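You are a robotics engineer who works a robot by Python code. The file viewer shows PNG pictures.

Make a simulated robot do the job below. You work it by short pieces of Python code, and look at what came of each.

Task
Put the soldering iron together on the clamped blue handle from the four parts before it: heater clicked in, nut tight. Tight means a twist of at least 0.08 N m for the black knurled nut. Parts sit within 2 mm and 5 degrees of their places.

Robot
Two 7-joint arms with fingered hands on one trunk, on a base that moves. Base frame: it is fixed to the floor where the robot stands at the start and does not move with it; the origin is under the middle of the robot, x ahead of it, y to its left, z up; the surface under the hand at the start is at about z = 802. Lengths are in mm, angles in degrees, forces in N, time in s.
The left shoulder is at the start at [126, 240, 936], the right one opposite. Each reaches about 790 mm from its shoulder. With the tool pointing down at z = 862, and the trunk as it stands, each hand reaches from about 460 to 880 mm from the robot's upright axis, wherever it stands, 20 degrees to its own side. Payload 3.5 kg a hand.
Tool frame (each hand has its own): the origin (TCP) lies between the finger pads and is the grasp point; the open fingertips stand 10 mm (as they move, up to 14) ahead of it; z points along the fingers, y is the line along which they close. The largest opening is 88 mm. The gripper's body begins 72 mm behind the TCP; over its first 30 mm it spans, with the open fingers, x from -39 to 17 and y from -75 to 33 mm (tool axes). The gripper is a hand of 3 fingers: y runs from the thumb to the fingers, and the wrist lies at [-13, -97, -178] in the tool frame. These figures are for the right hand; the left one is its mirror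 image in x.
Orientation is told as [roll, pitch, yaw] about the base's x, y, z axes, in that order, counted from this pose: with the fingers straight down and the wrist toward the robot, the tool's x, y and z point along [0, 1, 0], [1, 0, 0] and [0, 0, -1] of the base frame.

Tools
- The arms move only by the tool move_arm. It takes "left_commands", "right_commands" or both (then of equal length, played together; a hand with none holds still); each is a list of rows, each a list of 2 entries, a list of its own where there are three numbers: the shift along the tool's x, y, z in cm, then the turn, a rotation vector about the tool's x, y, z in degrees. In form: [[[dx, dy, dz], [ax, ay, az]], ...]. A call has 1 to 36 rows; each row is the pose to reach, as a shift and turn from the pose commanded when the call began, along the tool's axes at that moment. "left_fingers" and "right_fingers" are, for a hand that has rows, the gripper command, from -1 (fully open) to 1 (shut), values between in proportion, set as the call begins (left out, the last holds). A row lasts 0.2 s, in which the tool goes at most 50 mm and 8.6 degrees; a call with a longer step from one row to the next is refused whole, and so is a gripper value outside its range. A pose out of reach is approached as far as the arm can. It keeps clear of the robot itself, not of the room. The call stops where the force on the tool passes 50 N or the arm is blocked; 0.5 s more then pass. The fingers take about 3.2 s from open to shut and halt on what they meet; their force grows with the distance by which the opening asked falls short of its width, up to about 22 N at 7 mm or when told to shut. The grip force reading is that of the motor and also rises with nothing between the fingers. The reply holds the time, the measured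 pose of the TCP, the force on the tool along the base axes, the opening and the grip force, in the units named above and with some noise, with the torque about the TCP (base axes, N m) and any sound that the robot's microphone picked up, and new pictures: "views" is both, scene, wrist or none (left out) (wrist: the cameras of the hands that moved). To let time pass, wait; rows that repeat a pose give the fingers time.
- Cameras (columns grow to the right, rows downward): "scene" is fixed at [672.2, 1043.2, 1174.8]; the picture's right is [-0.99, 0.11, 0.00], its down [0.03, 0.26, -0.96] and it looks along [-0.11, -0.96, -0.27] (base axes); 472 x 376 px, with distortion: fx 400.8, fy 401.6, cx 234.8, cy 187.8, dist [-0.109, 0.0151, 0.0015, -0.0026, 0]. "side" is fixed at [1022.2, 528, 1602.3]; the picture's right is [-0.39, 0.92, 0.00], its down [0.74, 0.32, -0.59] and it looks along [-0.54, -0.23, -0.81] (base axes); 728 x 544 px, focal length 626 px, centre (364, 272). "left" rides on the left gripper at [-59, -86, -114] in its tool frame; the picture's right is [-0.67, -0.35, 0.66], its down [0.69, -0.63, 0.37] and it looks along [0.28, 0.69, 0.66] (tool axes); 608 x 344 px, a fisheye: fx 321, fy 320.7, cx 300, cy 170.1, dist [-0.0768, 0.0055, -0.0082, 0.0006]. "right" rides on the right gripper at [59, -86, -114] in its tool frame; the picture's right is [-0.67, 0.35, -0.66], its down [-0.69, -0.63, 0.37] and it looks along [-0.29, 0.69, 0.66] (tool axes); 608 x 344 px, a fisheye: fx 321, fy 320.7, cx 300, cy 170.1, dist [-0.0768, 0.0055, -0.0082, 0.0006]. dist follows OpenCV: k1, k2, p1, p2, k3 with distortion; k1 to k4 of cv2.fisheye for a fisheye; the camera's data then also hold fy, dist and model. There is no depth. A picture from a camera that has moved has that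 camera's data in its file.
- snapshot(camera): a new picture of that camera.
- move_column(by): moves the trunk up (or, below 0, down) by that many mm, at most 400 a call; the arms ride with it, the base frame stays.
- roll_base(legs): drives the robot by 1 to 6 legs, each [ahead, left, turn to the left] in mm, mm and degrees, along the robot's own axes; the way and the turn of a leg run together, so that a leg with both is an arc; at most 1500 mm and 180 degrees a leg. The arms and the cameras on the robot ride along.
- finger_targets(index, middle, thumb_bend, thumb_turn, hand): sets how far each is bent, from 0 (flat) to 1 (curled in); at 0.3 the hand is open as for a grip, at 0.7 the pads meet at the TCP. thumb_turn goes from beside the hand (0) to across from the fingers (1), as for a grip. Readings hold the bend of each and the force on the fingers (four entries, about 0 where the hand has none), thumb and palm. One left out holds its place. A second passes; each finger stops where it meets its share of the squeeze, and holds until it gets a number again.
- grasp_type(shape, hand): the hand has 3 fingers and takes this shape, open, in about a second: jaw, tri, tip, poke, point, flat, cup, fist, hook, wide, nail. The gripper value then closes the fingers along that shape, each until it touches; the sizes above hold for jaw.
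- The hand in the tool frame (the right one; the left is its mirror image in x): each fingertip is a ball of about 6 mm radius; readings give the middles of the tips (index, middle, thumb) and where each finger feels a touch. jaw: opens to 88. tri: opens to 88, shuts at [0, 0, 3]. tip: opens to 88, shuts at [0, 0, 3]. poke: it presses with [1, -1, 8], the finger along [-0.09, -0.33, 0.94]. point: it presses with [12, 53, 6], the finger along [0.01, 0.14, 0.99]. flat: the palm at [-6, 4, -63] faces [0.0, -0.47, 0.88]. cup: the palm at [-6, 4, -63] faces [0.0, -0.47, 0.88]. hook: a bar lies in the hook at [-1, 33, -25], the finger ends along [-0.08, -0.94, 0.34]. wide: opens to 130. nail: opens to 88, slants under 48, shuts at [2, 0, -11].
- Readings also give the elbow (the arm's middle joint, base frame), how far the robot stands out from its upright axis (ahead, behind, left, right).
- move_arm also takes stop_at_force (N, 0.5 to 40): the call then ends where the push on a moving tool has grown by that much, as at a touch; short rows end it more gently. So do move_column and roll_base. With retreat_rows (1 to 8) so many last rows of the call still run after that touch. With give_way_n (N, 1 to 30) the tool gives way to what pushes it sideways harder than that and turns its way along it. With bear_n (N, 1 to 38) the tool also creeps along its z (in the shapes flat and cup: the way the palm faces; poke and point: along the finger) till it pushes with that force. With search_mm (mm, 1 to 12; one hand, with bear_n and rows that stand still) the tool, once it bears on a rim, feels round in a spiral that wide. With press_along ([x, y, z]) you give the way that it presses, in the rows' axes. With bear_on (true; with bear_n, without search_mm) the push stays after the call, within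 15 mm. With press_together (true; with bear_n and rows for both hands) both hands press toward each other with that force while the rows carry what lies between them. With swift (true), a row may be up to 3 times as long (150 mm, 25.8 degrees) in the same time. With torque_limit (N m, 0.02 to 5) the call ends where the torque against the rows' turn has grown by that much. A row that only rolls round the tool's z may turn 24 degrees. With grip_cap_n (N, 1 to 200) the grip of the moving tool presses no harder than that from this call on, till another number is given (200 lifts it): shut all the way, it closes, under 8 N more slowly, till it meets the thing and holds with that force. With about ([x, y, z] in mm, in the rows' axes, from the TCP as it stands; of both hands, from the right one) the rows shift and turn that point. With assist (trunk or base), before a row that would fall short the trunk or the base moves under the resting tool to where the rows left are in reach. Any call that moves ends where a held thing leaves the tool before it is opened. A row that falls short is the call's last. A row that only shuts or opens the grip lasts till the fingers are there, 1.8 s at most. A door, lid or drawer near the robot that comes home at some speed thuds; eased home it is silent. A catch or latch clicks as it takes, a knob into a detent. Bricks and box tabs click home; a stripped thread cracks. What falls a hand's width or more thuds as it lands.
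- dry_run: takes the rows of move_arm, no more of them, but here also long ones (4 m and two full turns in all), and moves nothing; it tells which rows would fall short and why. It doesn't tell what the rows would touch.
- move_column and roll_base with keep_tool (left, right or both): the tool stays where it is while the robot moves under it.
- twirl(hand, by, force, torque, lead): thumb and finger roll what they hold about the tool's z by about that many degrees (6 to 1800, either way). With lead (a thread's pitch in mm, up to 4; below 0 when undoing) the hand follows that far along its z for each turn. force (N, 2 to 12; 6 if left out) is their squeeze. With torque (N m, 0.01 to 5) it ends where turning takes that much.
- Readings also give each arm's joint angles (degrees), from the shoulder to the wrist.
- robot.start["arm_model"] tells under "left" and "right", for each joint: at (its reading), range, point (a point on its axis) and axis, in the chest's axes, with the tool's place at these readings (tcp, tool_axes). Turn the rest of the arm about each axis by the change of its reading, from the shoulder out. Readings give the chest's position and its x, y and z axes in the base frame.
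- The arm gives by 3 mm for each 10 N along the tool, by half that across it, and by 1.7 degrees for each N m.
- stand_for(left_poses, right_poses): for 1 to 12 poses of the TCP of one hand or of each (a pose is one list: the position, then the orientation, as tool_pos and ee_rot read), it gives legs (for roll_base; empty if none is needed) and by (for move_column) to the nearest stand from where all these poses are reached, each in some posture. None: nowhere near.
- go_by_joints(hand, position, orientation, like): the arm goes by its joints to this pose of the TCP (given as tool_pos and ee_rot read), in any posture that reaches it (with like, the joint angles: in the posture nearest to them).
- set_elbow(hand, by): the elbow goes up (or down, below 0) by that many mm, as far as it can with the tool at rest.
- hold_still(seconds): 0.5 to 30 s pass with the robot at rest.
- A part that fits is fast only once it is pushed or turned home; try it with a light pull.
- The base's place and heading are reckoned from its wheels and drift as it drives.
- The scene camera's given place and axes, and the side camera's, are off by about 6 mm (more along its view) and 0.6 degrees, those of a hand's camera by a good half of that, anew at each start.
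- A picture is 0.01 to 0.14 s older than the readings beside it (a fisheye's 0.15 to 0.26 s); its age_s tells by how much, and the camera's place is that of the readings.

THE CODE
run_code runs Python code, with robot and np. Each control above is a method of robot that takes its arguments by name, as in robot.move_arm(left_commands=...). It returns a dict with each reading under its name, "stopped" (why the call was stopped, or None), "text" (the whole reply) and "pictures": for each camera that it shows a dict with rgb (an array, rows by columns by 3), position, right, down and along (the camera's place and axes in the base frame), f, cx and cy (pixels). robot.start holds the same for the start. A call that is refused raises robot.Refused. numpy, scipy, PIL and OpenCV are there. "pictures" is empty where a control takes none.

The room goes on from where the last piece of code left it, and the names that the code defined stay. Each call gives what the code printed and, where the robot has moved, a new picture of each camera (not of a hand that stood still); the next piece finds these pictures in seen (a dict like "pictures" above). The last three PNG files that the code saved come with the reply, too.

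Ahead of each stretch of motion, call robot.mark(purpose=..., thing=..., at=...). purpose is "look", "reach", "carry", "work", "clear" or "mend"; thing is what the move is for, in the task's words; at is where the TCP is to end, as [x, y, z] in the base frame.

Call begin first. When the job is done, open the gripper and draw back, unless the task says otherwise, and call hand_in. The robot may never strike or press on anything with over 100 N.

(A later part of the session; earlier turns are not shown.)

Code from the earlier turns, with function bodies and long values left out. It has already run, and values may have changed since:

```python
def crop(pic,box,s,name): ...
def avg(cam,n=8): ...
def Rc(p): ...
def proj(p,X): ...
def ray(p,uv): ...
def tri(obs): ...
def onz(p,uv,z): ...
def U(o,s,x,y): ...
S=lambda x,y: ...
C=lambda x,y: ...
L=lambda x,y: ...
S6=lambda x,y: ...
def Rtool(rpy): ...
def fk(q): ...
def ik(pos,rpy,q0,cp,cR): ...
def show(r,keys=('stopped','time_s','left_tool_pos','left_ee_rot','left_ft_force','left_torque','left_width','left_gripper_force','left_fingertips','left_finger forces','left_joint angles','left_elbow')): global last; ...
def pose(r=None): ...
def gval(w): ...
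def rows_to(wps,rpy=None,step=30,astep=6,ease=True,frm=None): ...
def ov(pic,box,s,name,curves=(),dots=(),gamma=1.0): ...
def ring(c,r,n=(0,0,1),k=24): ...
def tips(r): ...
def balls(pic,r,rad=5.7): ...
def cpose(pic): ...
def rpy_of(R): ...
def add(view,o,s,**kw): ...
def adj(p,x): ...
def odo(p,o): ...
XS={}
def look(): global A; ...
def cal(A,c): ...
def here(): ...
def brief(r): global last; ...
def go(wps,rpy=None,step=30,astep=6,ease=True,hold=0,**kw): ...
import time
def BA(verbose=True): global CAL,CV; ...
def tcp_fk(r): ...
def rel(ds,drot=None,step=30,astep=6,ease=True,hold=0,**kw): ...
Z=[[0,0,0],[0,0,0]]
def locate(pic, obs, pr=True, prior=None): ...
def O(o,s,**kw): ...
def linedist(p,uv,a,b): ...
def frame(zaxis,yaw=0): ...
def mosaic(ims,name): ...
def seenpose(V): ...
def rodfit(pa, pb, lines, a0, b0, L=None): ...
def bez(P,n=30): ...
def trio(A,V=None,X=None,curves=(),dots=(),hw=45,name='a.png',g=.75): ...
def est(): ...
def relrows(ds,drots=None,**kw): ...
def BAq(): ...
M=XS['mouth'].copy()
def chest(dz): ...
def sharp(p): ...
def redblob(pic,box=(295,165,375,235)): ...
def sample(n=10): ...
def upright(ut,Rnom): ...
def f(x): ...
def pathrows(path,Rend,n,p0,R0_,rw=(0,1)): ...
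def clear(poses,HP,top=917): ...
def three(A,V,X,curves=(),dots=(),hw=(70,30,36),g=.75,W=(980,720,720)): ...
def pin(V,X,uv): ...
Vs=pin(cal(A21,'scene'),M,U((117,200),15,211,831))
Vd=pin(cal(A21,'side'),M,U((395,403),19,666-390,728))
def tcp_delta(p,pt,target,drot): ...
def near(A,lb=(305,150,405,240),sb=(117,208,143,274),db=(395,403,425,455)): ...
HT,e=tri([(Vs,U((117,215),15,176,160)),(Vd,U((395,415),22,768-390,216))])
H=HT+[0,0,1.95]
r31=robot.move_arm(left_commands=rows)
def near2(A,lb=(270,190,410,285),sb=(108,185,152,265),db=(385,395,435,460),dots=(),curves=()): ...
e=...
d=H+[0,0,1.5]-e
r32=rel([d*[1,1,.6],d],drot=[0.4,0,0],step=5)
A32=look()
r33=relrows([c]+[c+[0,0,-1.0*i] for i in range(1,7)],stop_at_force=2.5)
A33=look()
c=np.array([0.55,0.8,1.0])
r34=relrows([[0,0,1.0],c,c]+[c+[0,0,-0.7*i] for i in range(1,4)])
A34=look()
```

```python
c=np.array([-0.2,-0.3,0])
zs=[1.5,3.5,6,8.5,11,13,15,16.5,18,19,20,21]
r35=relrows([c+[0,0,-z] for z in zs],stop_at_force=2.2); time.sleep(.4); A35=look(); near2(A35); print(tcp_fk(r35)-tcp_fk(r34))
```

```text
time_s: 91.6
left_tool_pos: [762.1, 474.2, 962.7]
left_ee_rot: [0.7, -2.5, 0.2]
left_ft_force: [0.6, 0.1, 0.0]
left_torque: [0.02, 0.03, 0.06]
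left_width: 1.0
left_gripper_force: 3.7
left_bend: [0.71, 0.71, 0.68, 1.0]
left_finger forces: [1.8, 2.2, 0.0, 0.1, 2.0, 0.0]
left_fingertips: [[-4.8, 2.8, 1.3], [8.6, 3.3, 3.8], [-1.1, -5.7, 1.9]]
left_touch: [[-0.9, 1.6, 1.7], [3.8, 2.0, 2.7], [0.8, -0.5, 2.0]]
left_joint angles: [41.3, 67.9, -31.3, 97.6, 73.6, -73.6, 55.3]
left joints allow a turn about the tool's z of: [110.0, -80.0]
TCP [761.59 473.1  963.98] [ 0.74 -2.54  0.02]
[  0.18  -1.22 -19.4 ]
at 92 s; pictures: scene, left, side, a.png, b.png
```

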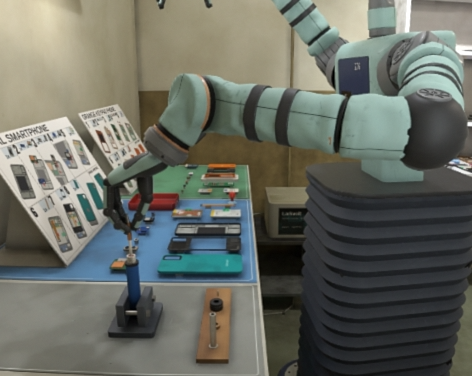

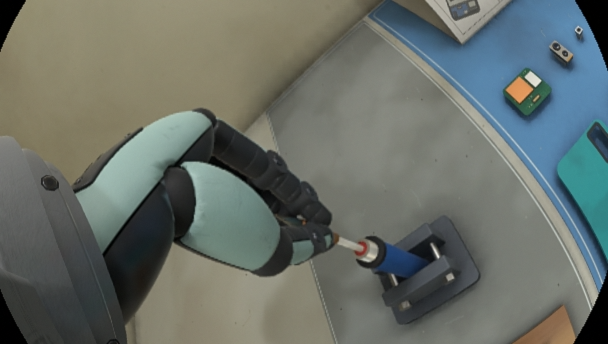

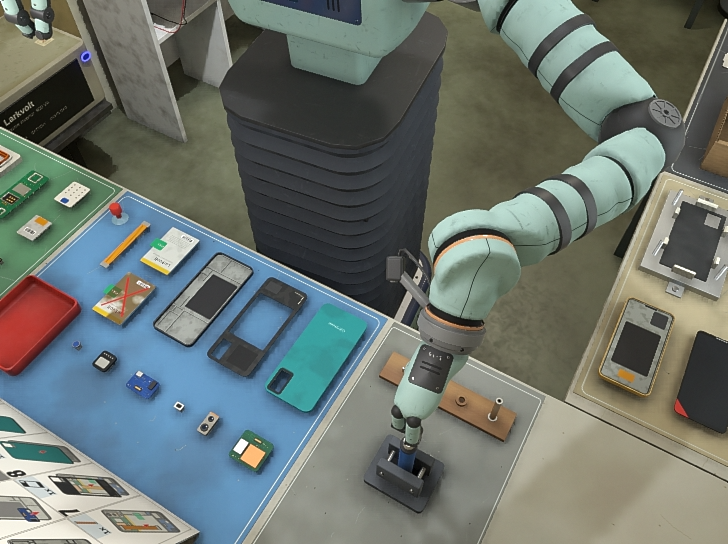

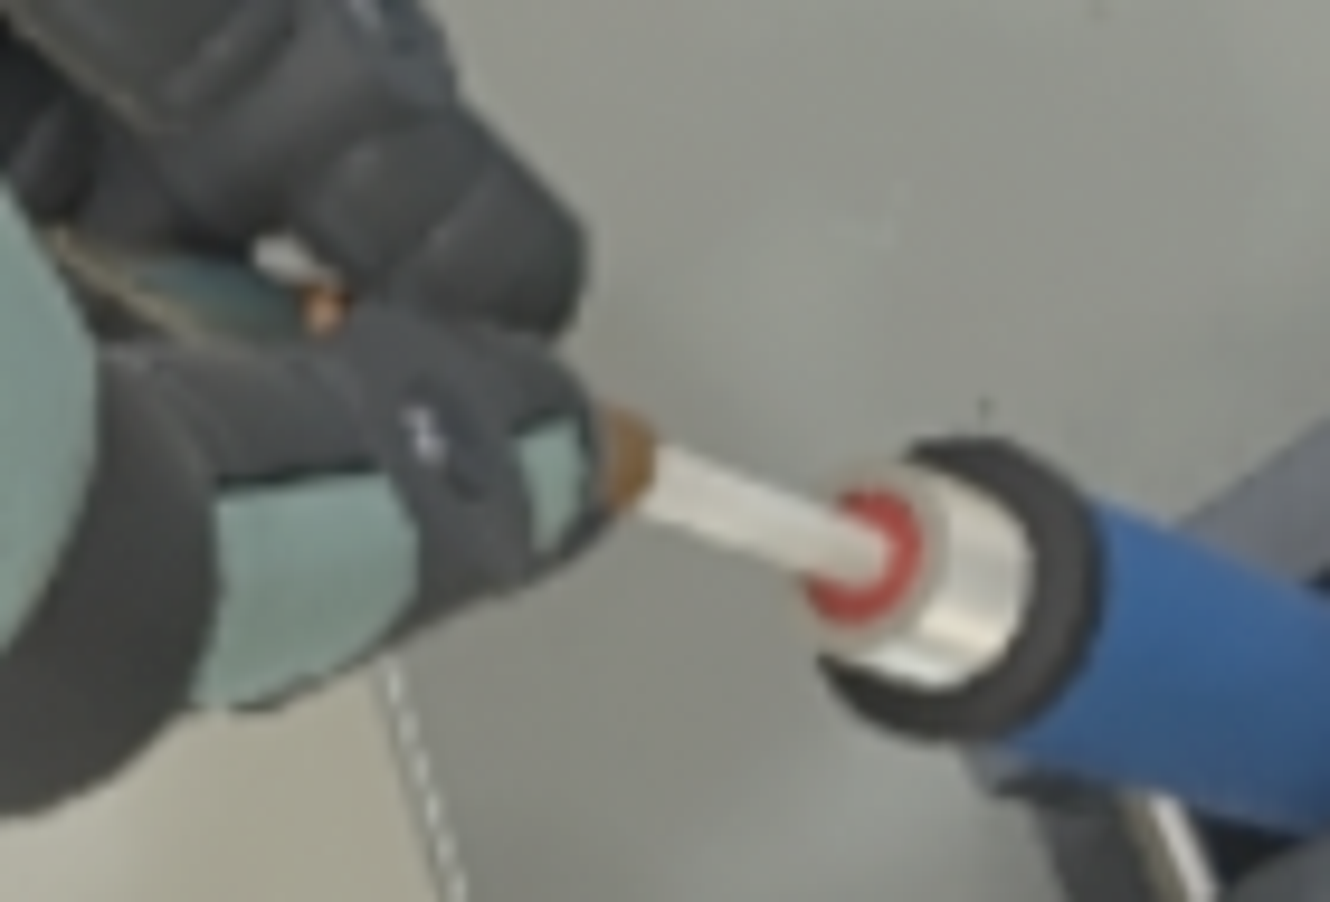

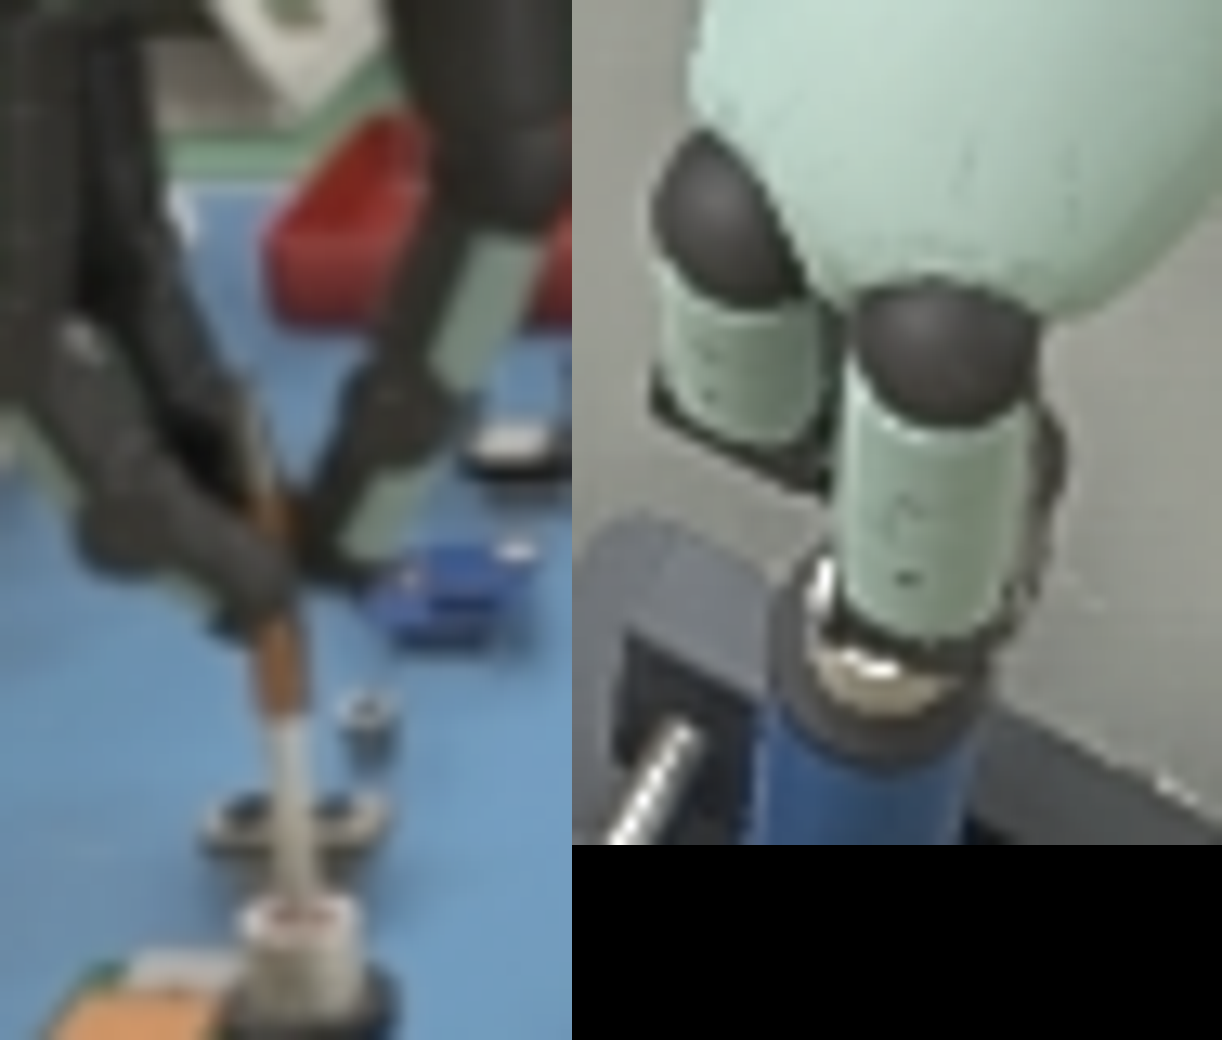

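```python
r36=relrows([[0,0,-z] for z in (.8,1.6,2.4,3.0)],stop_at_force=2.2); time.sleep(.4); A36=look(); near2(A36); print(tcp_fk(r36)-tcp_fk(r35))
```

```text
time_s: 92.7
left_tool_pos: [761.1, 475.4, 960.8]
left_ee_rot: [0.7, -2.5, 0.2]
left_ft_force: [0.2, 0.5, 1.3]
left_torque: [-0.01, 0.03, 0.02]
left_width: 1.0
left_gripper_force: 3.1
left_bend: [0.71, 0.71, 0.68, 1.0]
left_finger forces: [2.0, 2.4, 0.0, 0.0, 2.1, 0.0]
left_fingertips: [[-4.8, 2.8, 1.3], [8.6, 3.3, 3.8], [-1.1, -5.7, 1.9]]
left_touch: [[-1.1, 2.6, 1.5], [5.1, 1.9, 3.0], [0.7, -1.5, 2.0]]
left_joint angles: [41.1, 67.7, -31.4, 97.4, 73.2, -73.2, 55.2]
left joints allow a turn about the tool's z of: [110.0, -80.0]
TCP [760.28 475.12 961.24] [ 0.71 -2.6   0.14]
[ 0.04 -0.11 -2.44]
at 93 s; pictures: scene, side, a.png, b.png
```

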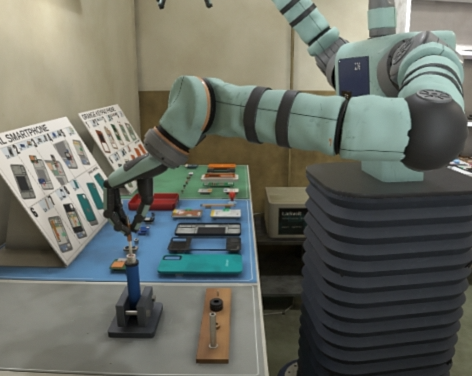

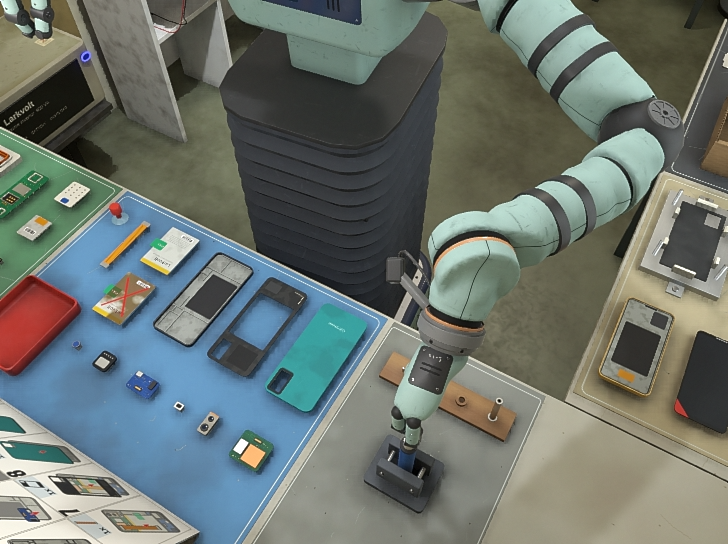

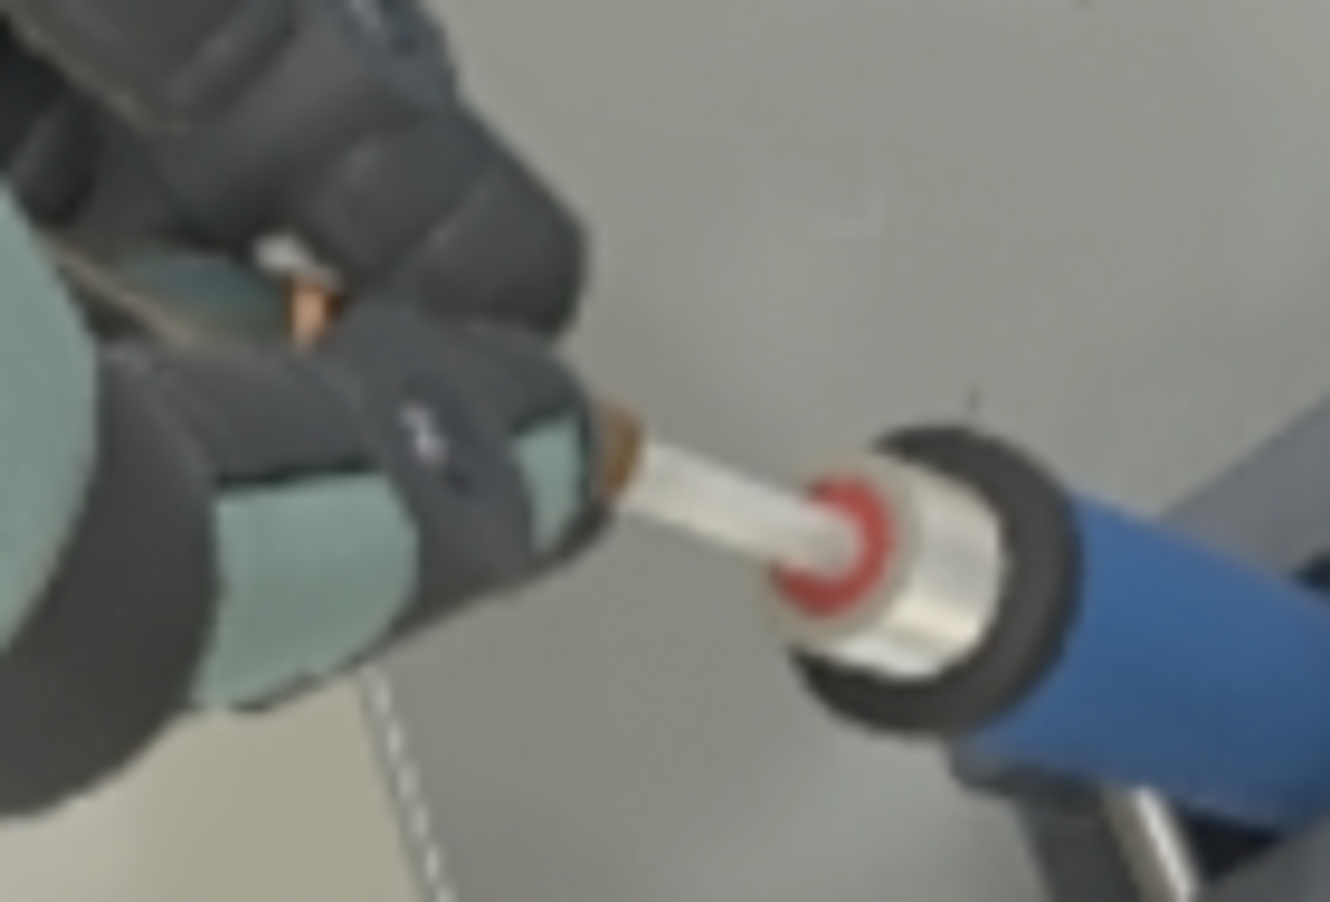

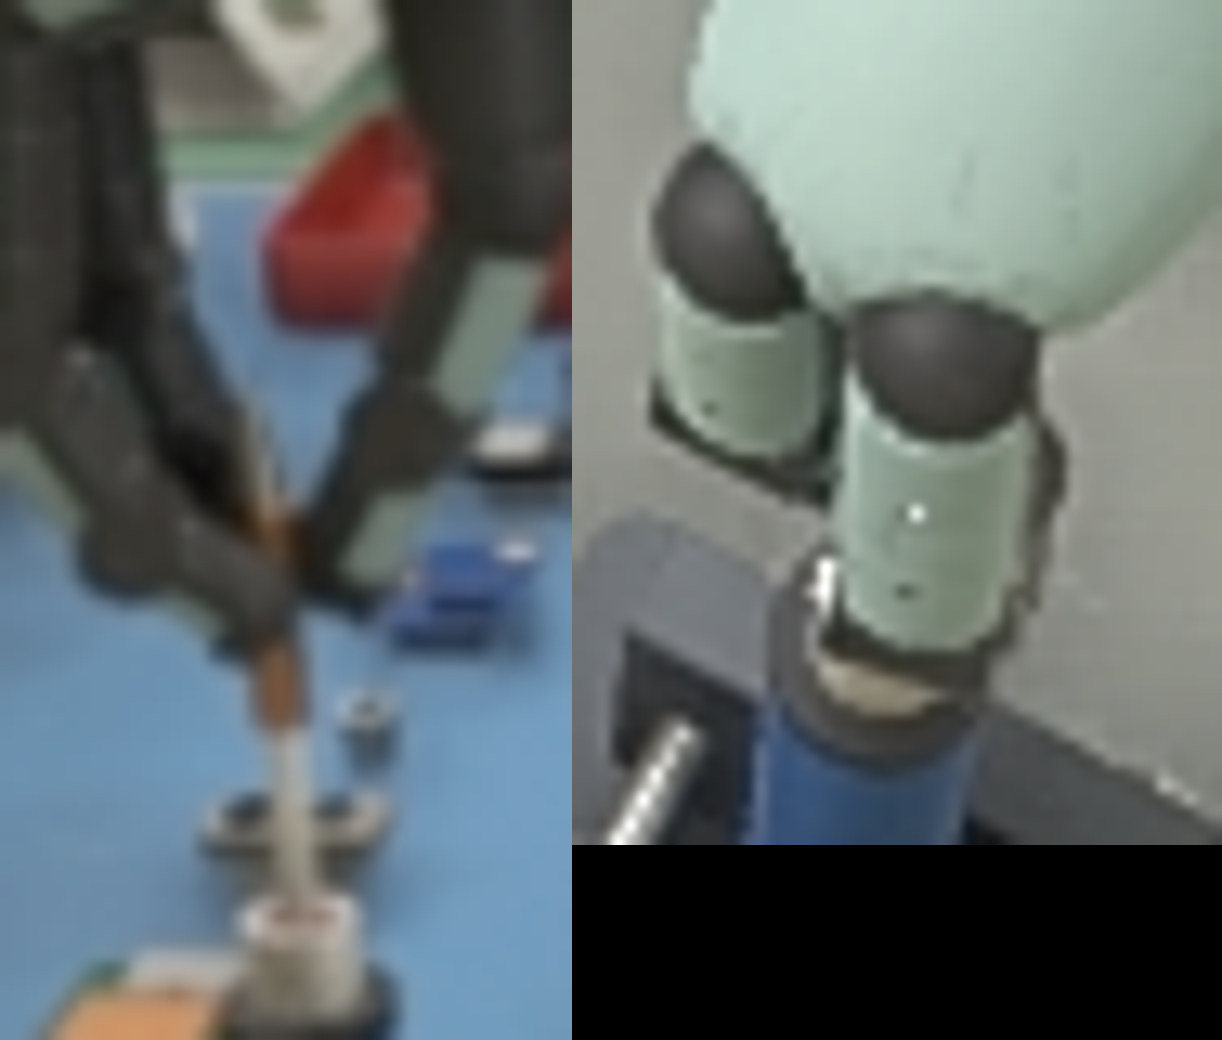

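```python
p,R=est()
robot.mark(purpose='clear',thing='copper tip',at=[755,510,980])
r=robot.move_arm(left_commands=[Z],left_fingers=gval(20)); brief(r)
SLT=XS['sl_top'].copy(); print(SLT)
tg=np.array([SLT[0]-0.3,SLT[1]-1.8,882])
rows,poses=pathrows(bez([p,p+[2,45,25],p+[-30,80,25],tg+[0,0,60],tg]),Rtool([0,0,0]),12,p,R,(0.1,1))
HJ=np.array([[13,-97,-178,55],[-59,-86,-114,28],[13,-52,-115,46],[5,-15,-85,20],[0,25,-55,18],[0,32,-20,12],[0,-28,-12,8],[-5,16,3,6],[9,16,3,6],[0,-16,3,6]],float)
print(clear(poses,HJ,984))
if r['left_width']>14:
    robot.mark(purpose='reach',thing='steel sleeve',at=[646,556,847])
    r37=robot.move_arm(left_commands=rows); brief(r37); time.sleep(.4); A37=look()
    ov(cal(A37,'left'),(270,90,590,310),4.2,'a.png',dots=[XS[k] for k in XS],gamma=.8)
    mosaic([ov(cal(A37,'scene'),(117,208,143,274),15,None),ov(cal(A37,'side'),(395,410,425,455),22,None)],'b.png')
```

```text
time_s: 93.7
left_tool_pos: [760.8, 475.0, 960.9]
left_ee_rot: [0.7, -2.5, 0.2]
left_ft_force: [0.2, -0.7, -0.1]
left_mean force: [0.08, -0.07, 0.9]
left_torque: [-0.02, 0.0, -0.02]
left_width: 17.9
left_gripper_force: 0.1
left_bend: [0.61, 0.61, 0.63, 1.0]
left_finger forces: [0.1, 0.0, 0.0, 0.1, 0.0, 0.0]
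left_fingertips: [[-4.1, 15.7, 2.8], [10.2, 16.0, 3.0], [-0.3, -17.2, 3.1]]
left_joint angles: [41.0, 67.7, -31.4, 97.5, 73.1, -73.2, 55.2]
left joints allow a turn about the tool's z of: [110.0, -80.0]
[645.87 557.75 862.38]
[-3, -1, 9, 25, 39, 53, 67, 59, 42, 27, 18, 14]
time_s: 96.5
left_tool_pos: [645.3, 555.3, 882.1]
left_ee_rot: [0.5, -0.1, 0.1]
left_ft_force: [-0.2, -0.3, -0.4]
left_torque: [-0.01, -0.01, -0.01]
left_width: 18.5
left_gripper_force: 0.1
left_bend: [0.61, 0.6, 0.63, 1.0]
left_finger forces: [0.1, 0.1, 0.0, 0.0, 0.1, 0.1]
left_fingertips: [[-4.1, 15.7, 2.8], [10.2, 16.0, 3.0], [-0.3, -17.2, 3.1]]
left_joint angles: [9.7, 82.7, -22.5, 106.7, 68.7, -48.9, 47.5]
left joints allow a turn about the tool's z of: [260.0, -90.0]
TCP [644.68 554.79 881.54] [0.37 0.09 0.03]
at 97 s; pictures: scene, left, side, a.png, b.png
```

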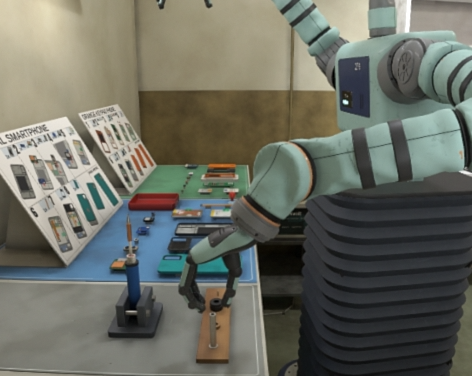

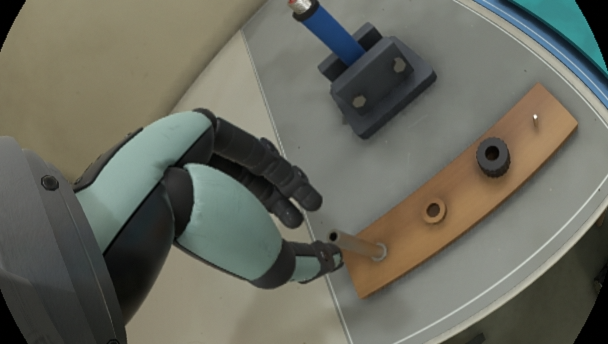

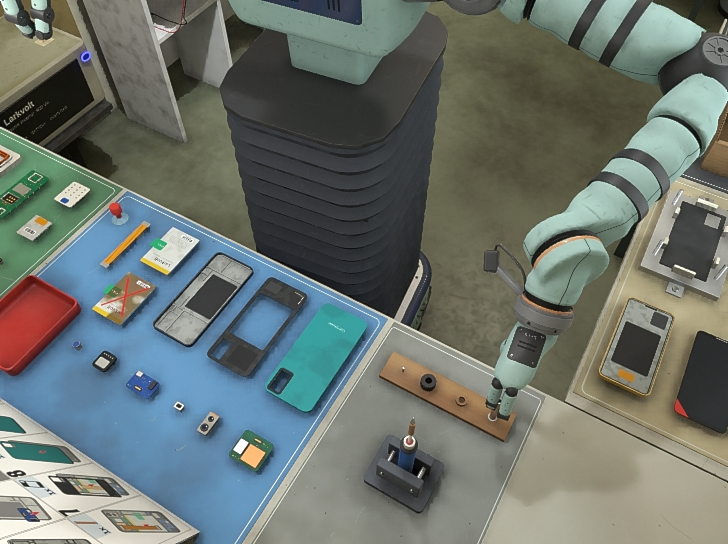

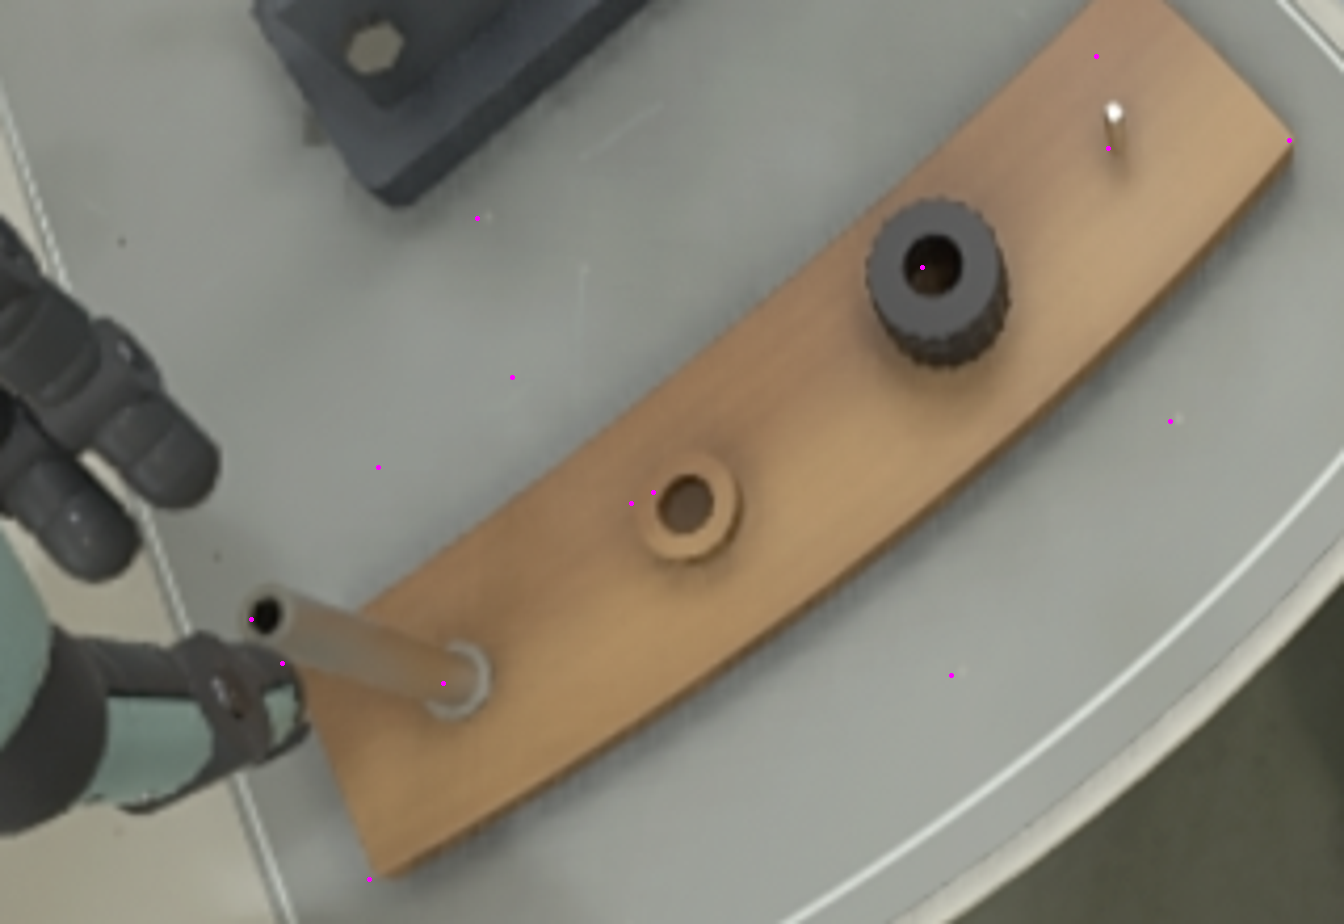

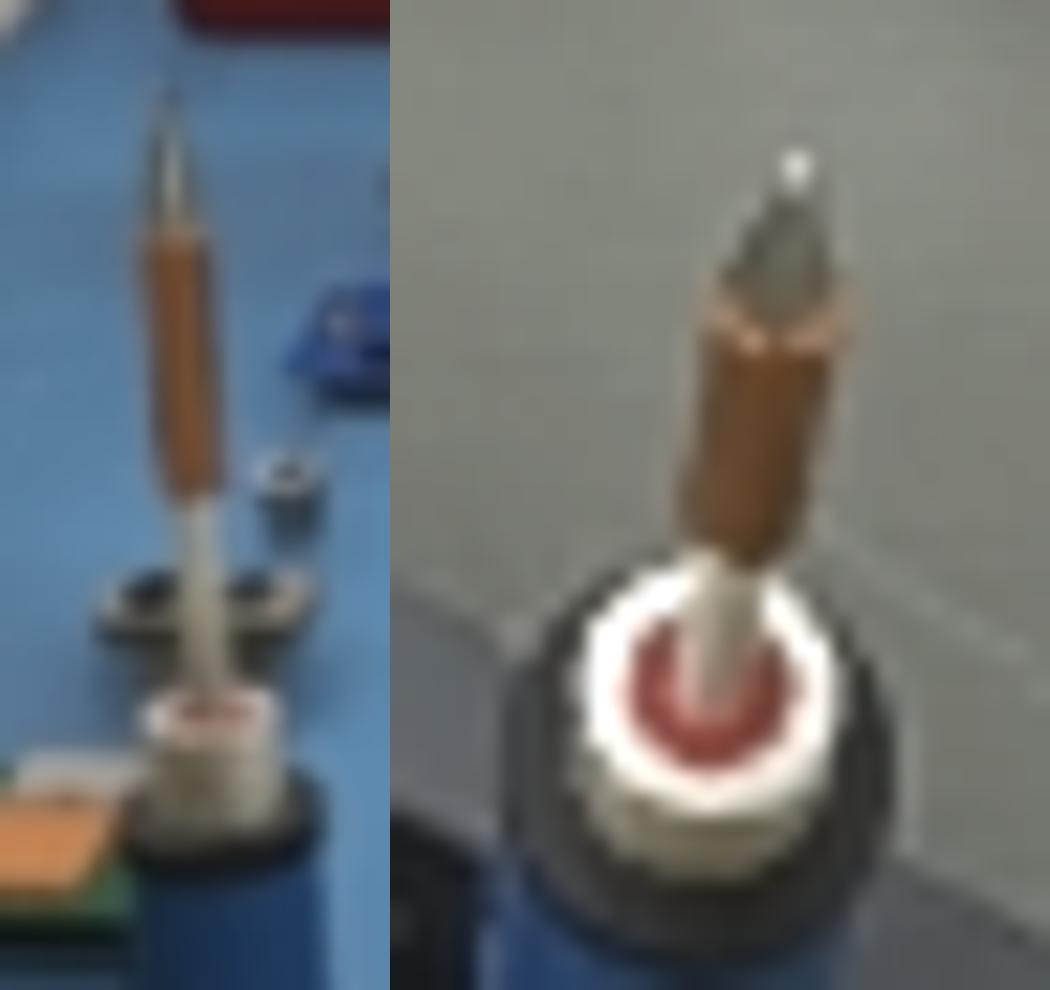

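```python
TT,e=tri([(Vs,U((117,208),15,168,92)),(Vd,U((395,410),22,795-390,167))]); print('tip top',TT-M,e)
TS,e=tri([(Vs,U((117,208),15,176,230)),(Vd,U((395,410),22,773-390,295))]); print('tip shoulder',TS-M,e)
V37,p37,R37=locate(A37['left'],O((270,90),4.2,sl_top=(265,615),sl_bot=(455,681),b4=(379,878),nut_top=(932,265),b1=(1295,140),d3=(1178,419),d5=(960,673),d4=(488,217)),prior=(np.array(r37['left_tool_pos']),.9))
pc_=(p37+tg)/2
t2=np.array([SLT[0]-0.3,SLT[1]-1.9,847]); d=t2-(0.6*p37+0.4*tg); print(d)
r38=rel([d*[1,1,.3],d],drot=[-.3,0,0],step=12); time.sleep(.4); A38=look()
ov(cal(A38,'left'),(260,70,590,310),4.1,'a.png',dots=[XS[k] for k in XS],gamma=.8)
mosaic([ov(cal(A38,'left'),(270,185,380,275),8,None,gamma=.7),ov(cal(A38,'scene'),(185,295,240,355),11,None,gamma=.7)],'b.png')
```

```text
tip top [-0.92 -0.39 65.07] [array([ 0.1, -0.1]), array([-0. ,  0.2])]
tip shoulder [-0.48 -0.32 50.86] [array([ 0., -0.]), array([-0.,  0.])]
seen TCP [645.04 556.21 882.4 ] [0.37 0.02 0.11] res [-0.1  0.4 -0.3  0.1  0.2 -0.3 -0.   0.2  0.1 -0.1  0.  -0.   0.2 -0.2 -0.2 -0.  -0.1  0.4  0.1]
[  0.32  -0.25 -35.24]
time_s: 98.0
left_tool_pos: [646.6, 555.4, 847.5]
left_ee_rot: [-0.2, 0.3, 0.1]
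left_ft_force: [-0.3, 0.8, 0.3]
left_torque: [-0.01, 0.01, 0.02]
left_width: 18.5
left_gripper_force: 0.0
left_bend: [0.61, 0.6, 0.63, 1.0]
left_finger forces: [0.0, 0.0, 0.1, 0.1, 0.0, 0.1]
left_fingertips: [[-4.1, 15.7, 2.8], [10.2, 16.0, 3.0], [-0.3, -17.2, 3.1]]
left_joint angles: [9.9, 77.5, -24.7, 102.9, 64.8, -46.9, 45.3]
left joints allow a turn about the tool's z of: [10.0, -100.0]
TCP [645.57 555.35 846.48] [-0.04  0.19  0.15]
at 98 s; pictures: scene, left, side, a.png, b.png
```

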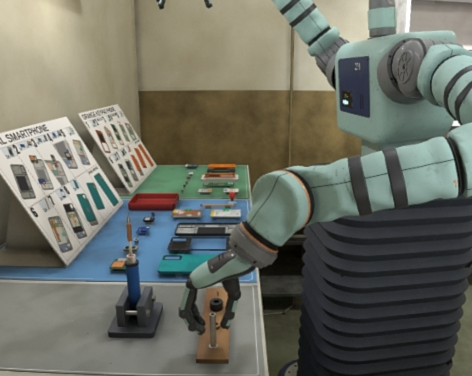

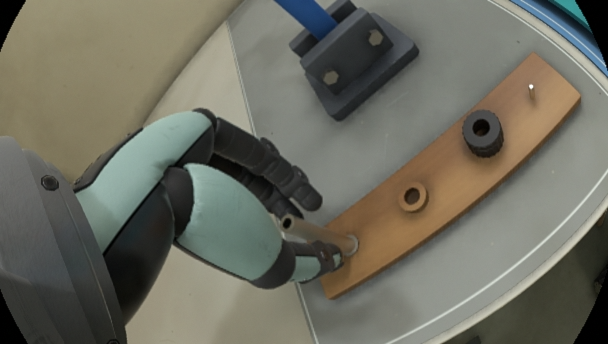

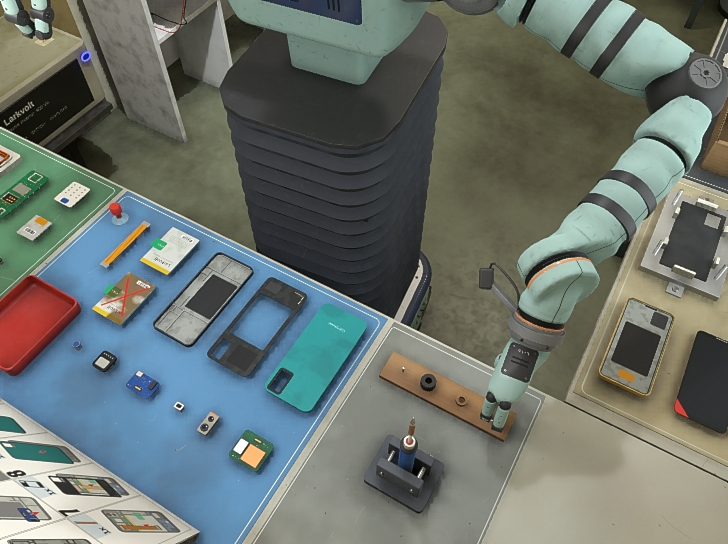

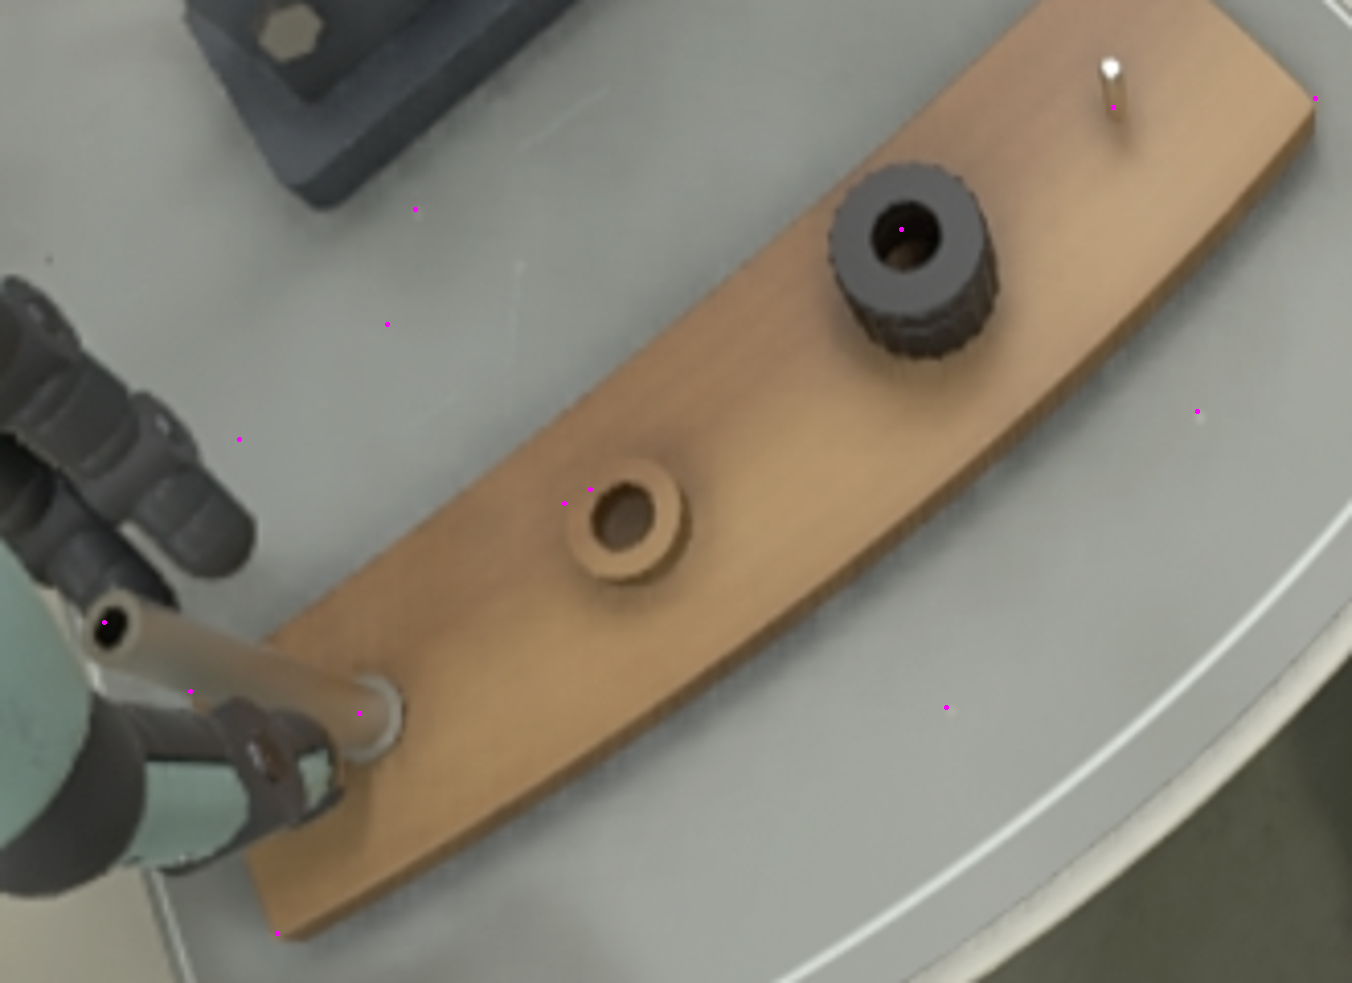

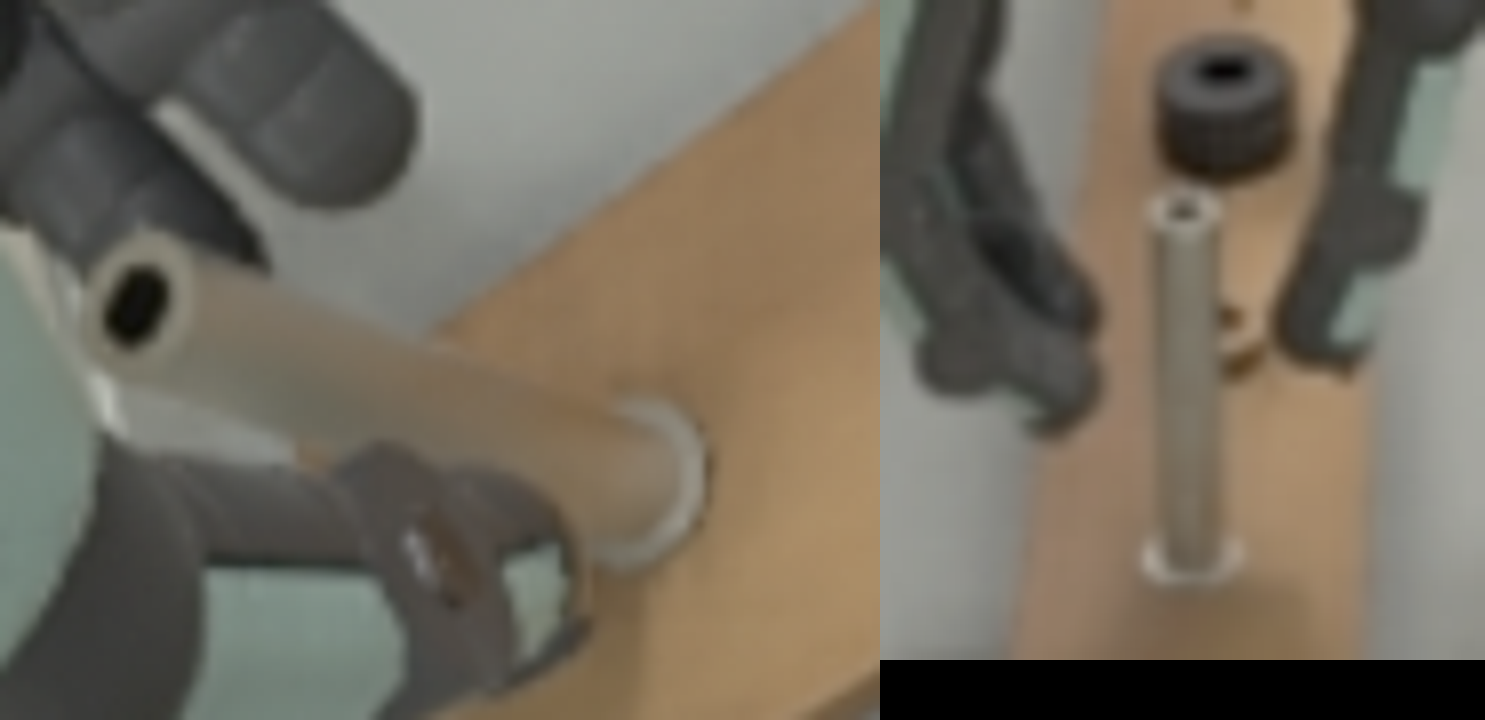

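```python
V38,p38,R38=locate(A38['left'],O((260,70),4.1,b4=(283,938),nut_top=(906,235),b1=(1318,102),d3=(1199,417),d5=(951,712),d4=(420,213))+O((270,185),8,sl_top=(137,304),sl_bot=(636,484)),prior=(np.array(r38['left_tool_pos']),.9))
q=R38.T@(SLT-[0,0,18]-p38); print(q,R38.T@(XS['sl_bot']-p38))
if abs(q[0]-2)<1.2 and abs(q[1]-0.2)<1.4:
    r39=robot.move_arm(left_commands=[Z]*2,left_fingers=1,grip_cap_n=7); brief(r39)
    F=r39['left_finger forces']
    if min(F[0],F[1],F[4])>0.8:
        robot.mark(purpose='carry',thing='steel sleeve',at=[762,473,954])
        r40=rel([[0,0,30]],step=9)
    time.sleep(.5); A40=look()
    mosaic([ov(cal(A40,'left'),(270,185,390,275),7.5,None,gamma=.7),ov(cal(A40,'scene'),(185,280,240,355),10,None,gamma=.7)],'b.png')
```

```text
seen TCP [646.25 555.4  847.26] [0.01 0.14 0.1 ] res [-0.  -0.1 -0.  -0.   0.   0.3  0.4 -0.2  0.  -0.  -0.1  0.2  0.2  0.2 -0.5 -0.3 -0.1 -0.  -0.1]
[ 2.35 -0.37  2.88] [ 2.36 -0.28 36.26]
time_s: 99.5
left_tool_pos: [646.4, 555.5, 847.5]
left_ee_rot: [-0.2, 0.3, 0.1]
left_ft_force: [-0.6, 0.6, 0.4]
left_mean force: [-0.32, 0.09, -0.03]
left_torque: [0.01, 0.0, -0.05]
left_width: 0.0
left_gripper_force: 7.2
left_bend: [0.7, 0.68, 0.7, 1.0]
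left_finger forces: [3.8, 6.6, 0.1, 0.0, 7.7, 0.1]
left_fingertips: [[-4.9, 4.3, 3.0], [10.3, 6.9, 4.3], [-1.0, -5.0, 3.6]]
left_touch: [[-1.2, 4.1, 3.0], [7.0, 4.6, 3.8], [-0.1, -0.9, 3.0]]
left_joint angles: [9.9, 77.5, -24.7, 102.9, 64.8, -46.9, 45.4]
left joints allow a turn about the tool's z of: [10.0, -100.0]
time_s: 100.8
left_tool_pos: [645.3, 556.0, 877.4]
left_ee_rot: [-0.2, 0.2, 0.1]
left_ft_force: [1.5, -0.2, -0.5]
left_torque: [0.03, 0.02, 0.0]
left_width: 0.0
left_gripper_force: 7.4
left_bend: [0.71, 0.67, 0.7, 1.0]
left_finger forces: [3.2, 6.5, 0.1, 0.0, 7.1, 0.1]
left_fingertips: [[-4.9, 4.3, 3.0], [9.0, 8.2, 3.6], [-1.0, -5.0, 3.6]]
left_touch: [[-1.5, 3.2, 3.3], [6.7, 4.9, 4.8], [1.0, -0.7, 3.1]]
left_joint angles: [10.1, 81.8, -23.1, 105.8, 68.9, -48.5, 46.7]
left joints allow a turn about the tool's z of: [260.0, -90.0]
TCP [646.31 555.63 875.92] [-0.15  0.29  0.02]
at 101 s; pictures: scene, left, side, b.png
```

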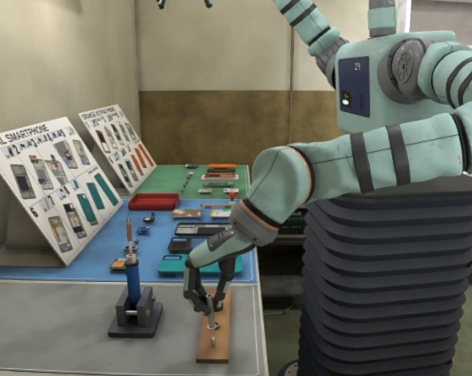

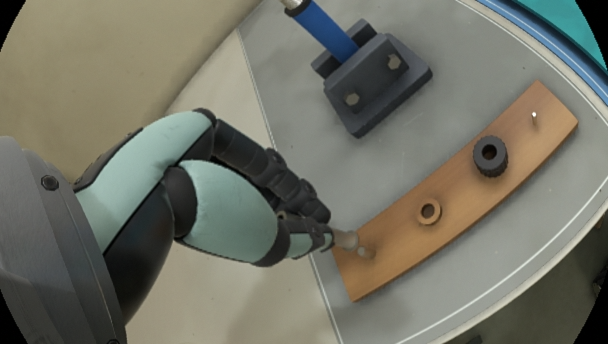

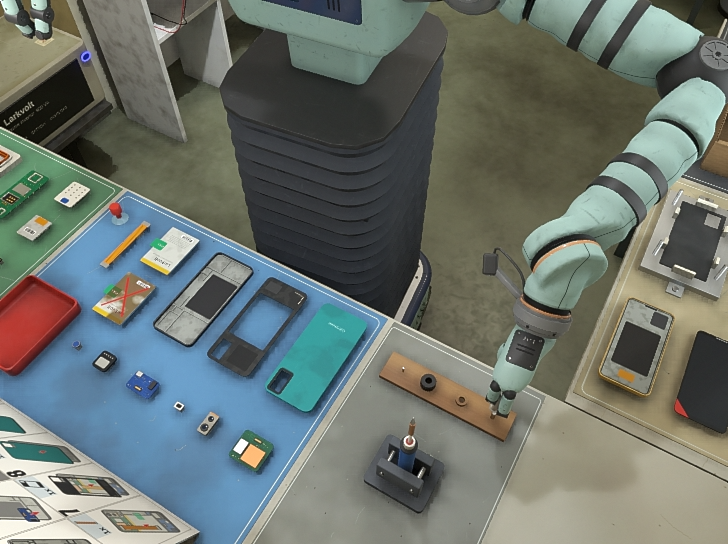

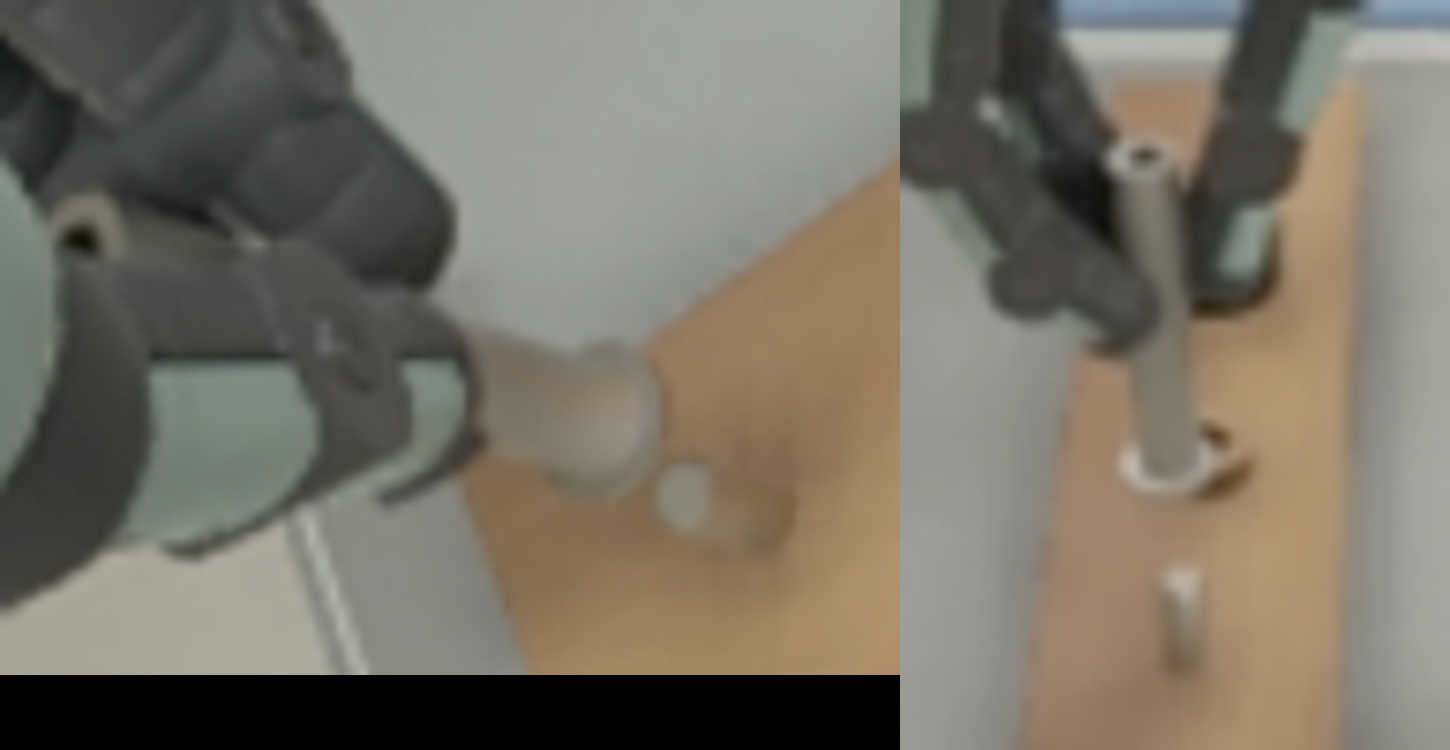

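```python
pg=onz(CV['scene'],U((185,280),10,281,578),823); print(pg); pg=np.r_[SLT[:2],823.]
V40=pin(cal(A40,'left'),pg,U((270,185),7.5,684,495)); p40,R40=seenpose(V40)
e,t=rodfit([(V40,U((270,185),7.5,596,420),.4),(CV['scene'],U((185,280),10,265,465),.4)],[(V40,U((270,185),7.5,78,242),.4),(CV['scene'],U((185,280),10,243,155),.3)],[],p40-[0,0,36],p40+[0,0,15],51.4)
et=R40.T@(e-p40); tt=R40.T@(t-p40); ut=(tt-et)/51.4; print(p40,et,tt,np.degrees(ut))
Rn=upright(ut,Rtool([0,0,0])); print(rpy_of(Rn))
tg=np.r_[M[:2]+[-.4,-.3],TT[2]+8]-Rn@et; print(tg)
p,R=est()
rows,poses=pathrows(bez([p,p+[5,-3,80],tg+[-70,50,16],tg]),Rn,14,p,R)
print(clear(poses,np.array([[*et,7],[0,0,3,16],[0,25,-15,14]]),984))
r41=robot.move_arm(left_commands=rows); brief(r41); time.sleep(.5); A41=look()
near2(A41,lb=(270,190,420,290),sb=(106,170,150,250),dots=[M,TT,TS])
```

```text
[645.88 556.79 823.  ]
res [-0.4 -0.4  1.1 -0.3  0.4  0.5 -1.  -0.2  0.1  0.   0.1  0.3  0.3  0.1  0.3] sd [0.28 0.25 0.28 0.26 0.23 0.26]
[646.16 554.14 875.29] [ 0.4   1.09 35.02] [  3.74   3.96 -16.26] [  3.73   3.2  -57.16]
[ 2.99 -2.57 -0.07]
[ 759.54  472.74 1025.11]
[-7, -7, 0, 18, 40, 63, 60, 52, 46, 28, 11, 1, 0, -1]
time_s: 103.9
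left_tool_pos: [760.9, 473.1, 1026.3]
left_ee_rot: [2.9, -2.3, 0.1]
left_ft_force: [0.4, -0.3, -1.1]
left_torque: [0.0, 0.02, -0.01]
left_width: 0.0
left_gripper_force: 6.8
left_bend: [0.7, 0.67, 0.7, 1.0]
left_finger forces: [3.1, 6.5, 0.0, 0.0, 6.8, 0.0]
left_fingertips: [[-4.9, 4.3, 3.0], [10.2, 8.0, 3.7], [0.4, -4.2, 3.3]]
left_touch: [[-0.6, 5.2, 3.0], [7.4, 4.5, 3.8], [0.8, -1.0, 3.3]]
left_joint angles: [48.4, 71.8, -31.7, 100.1, 81.2, -82.4, 58.7]
left joints allow a turn about the tool's z of: [120.0, -80.0]
TCP [ 758.76  471.93 1025.26] [ 2.86 -2.33  0.15]
at 104 s; pictures: scene, left, side, a.png, b.png
```

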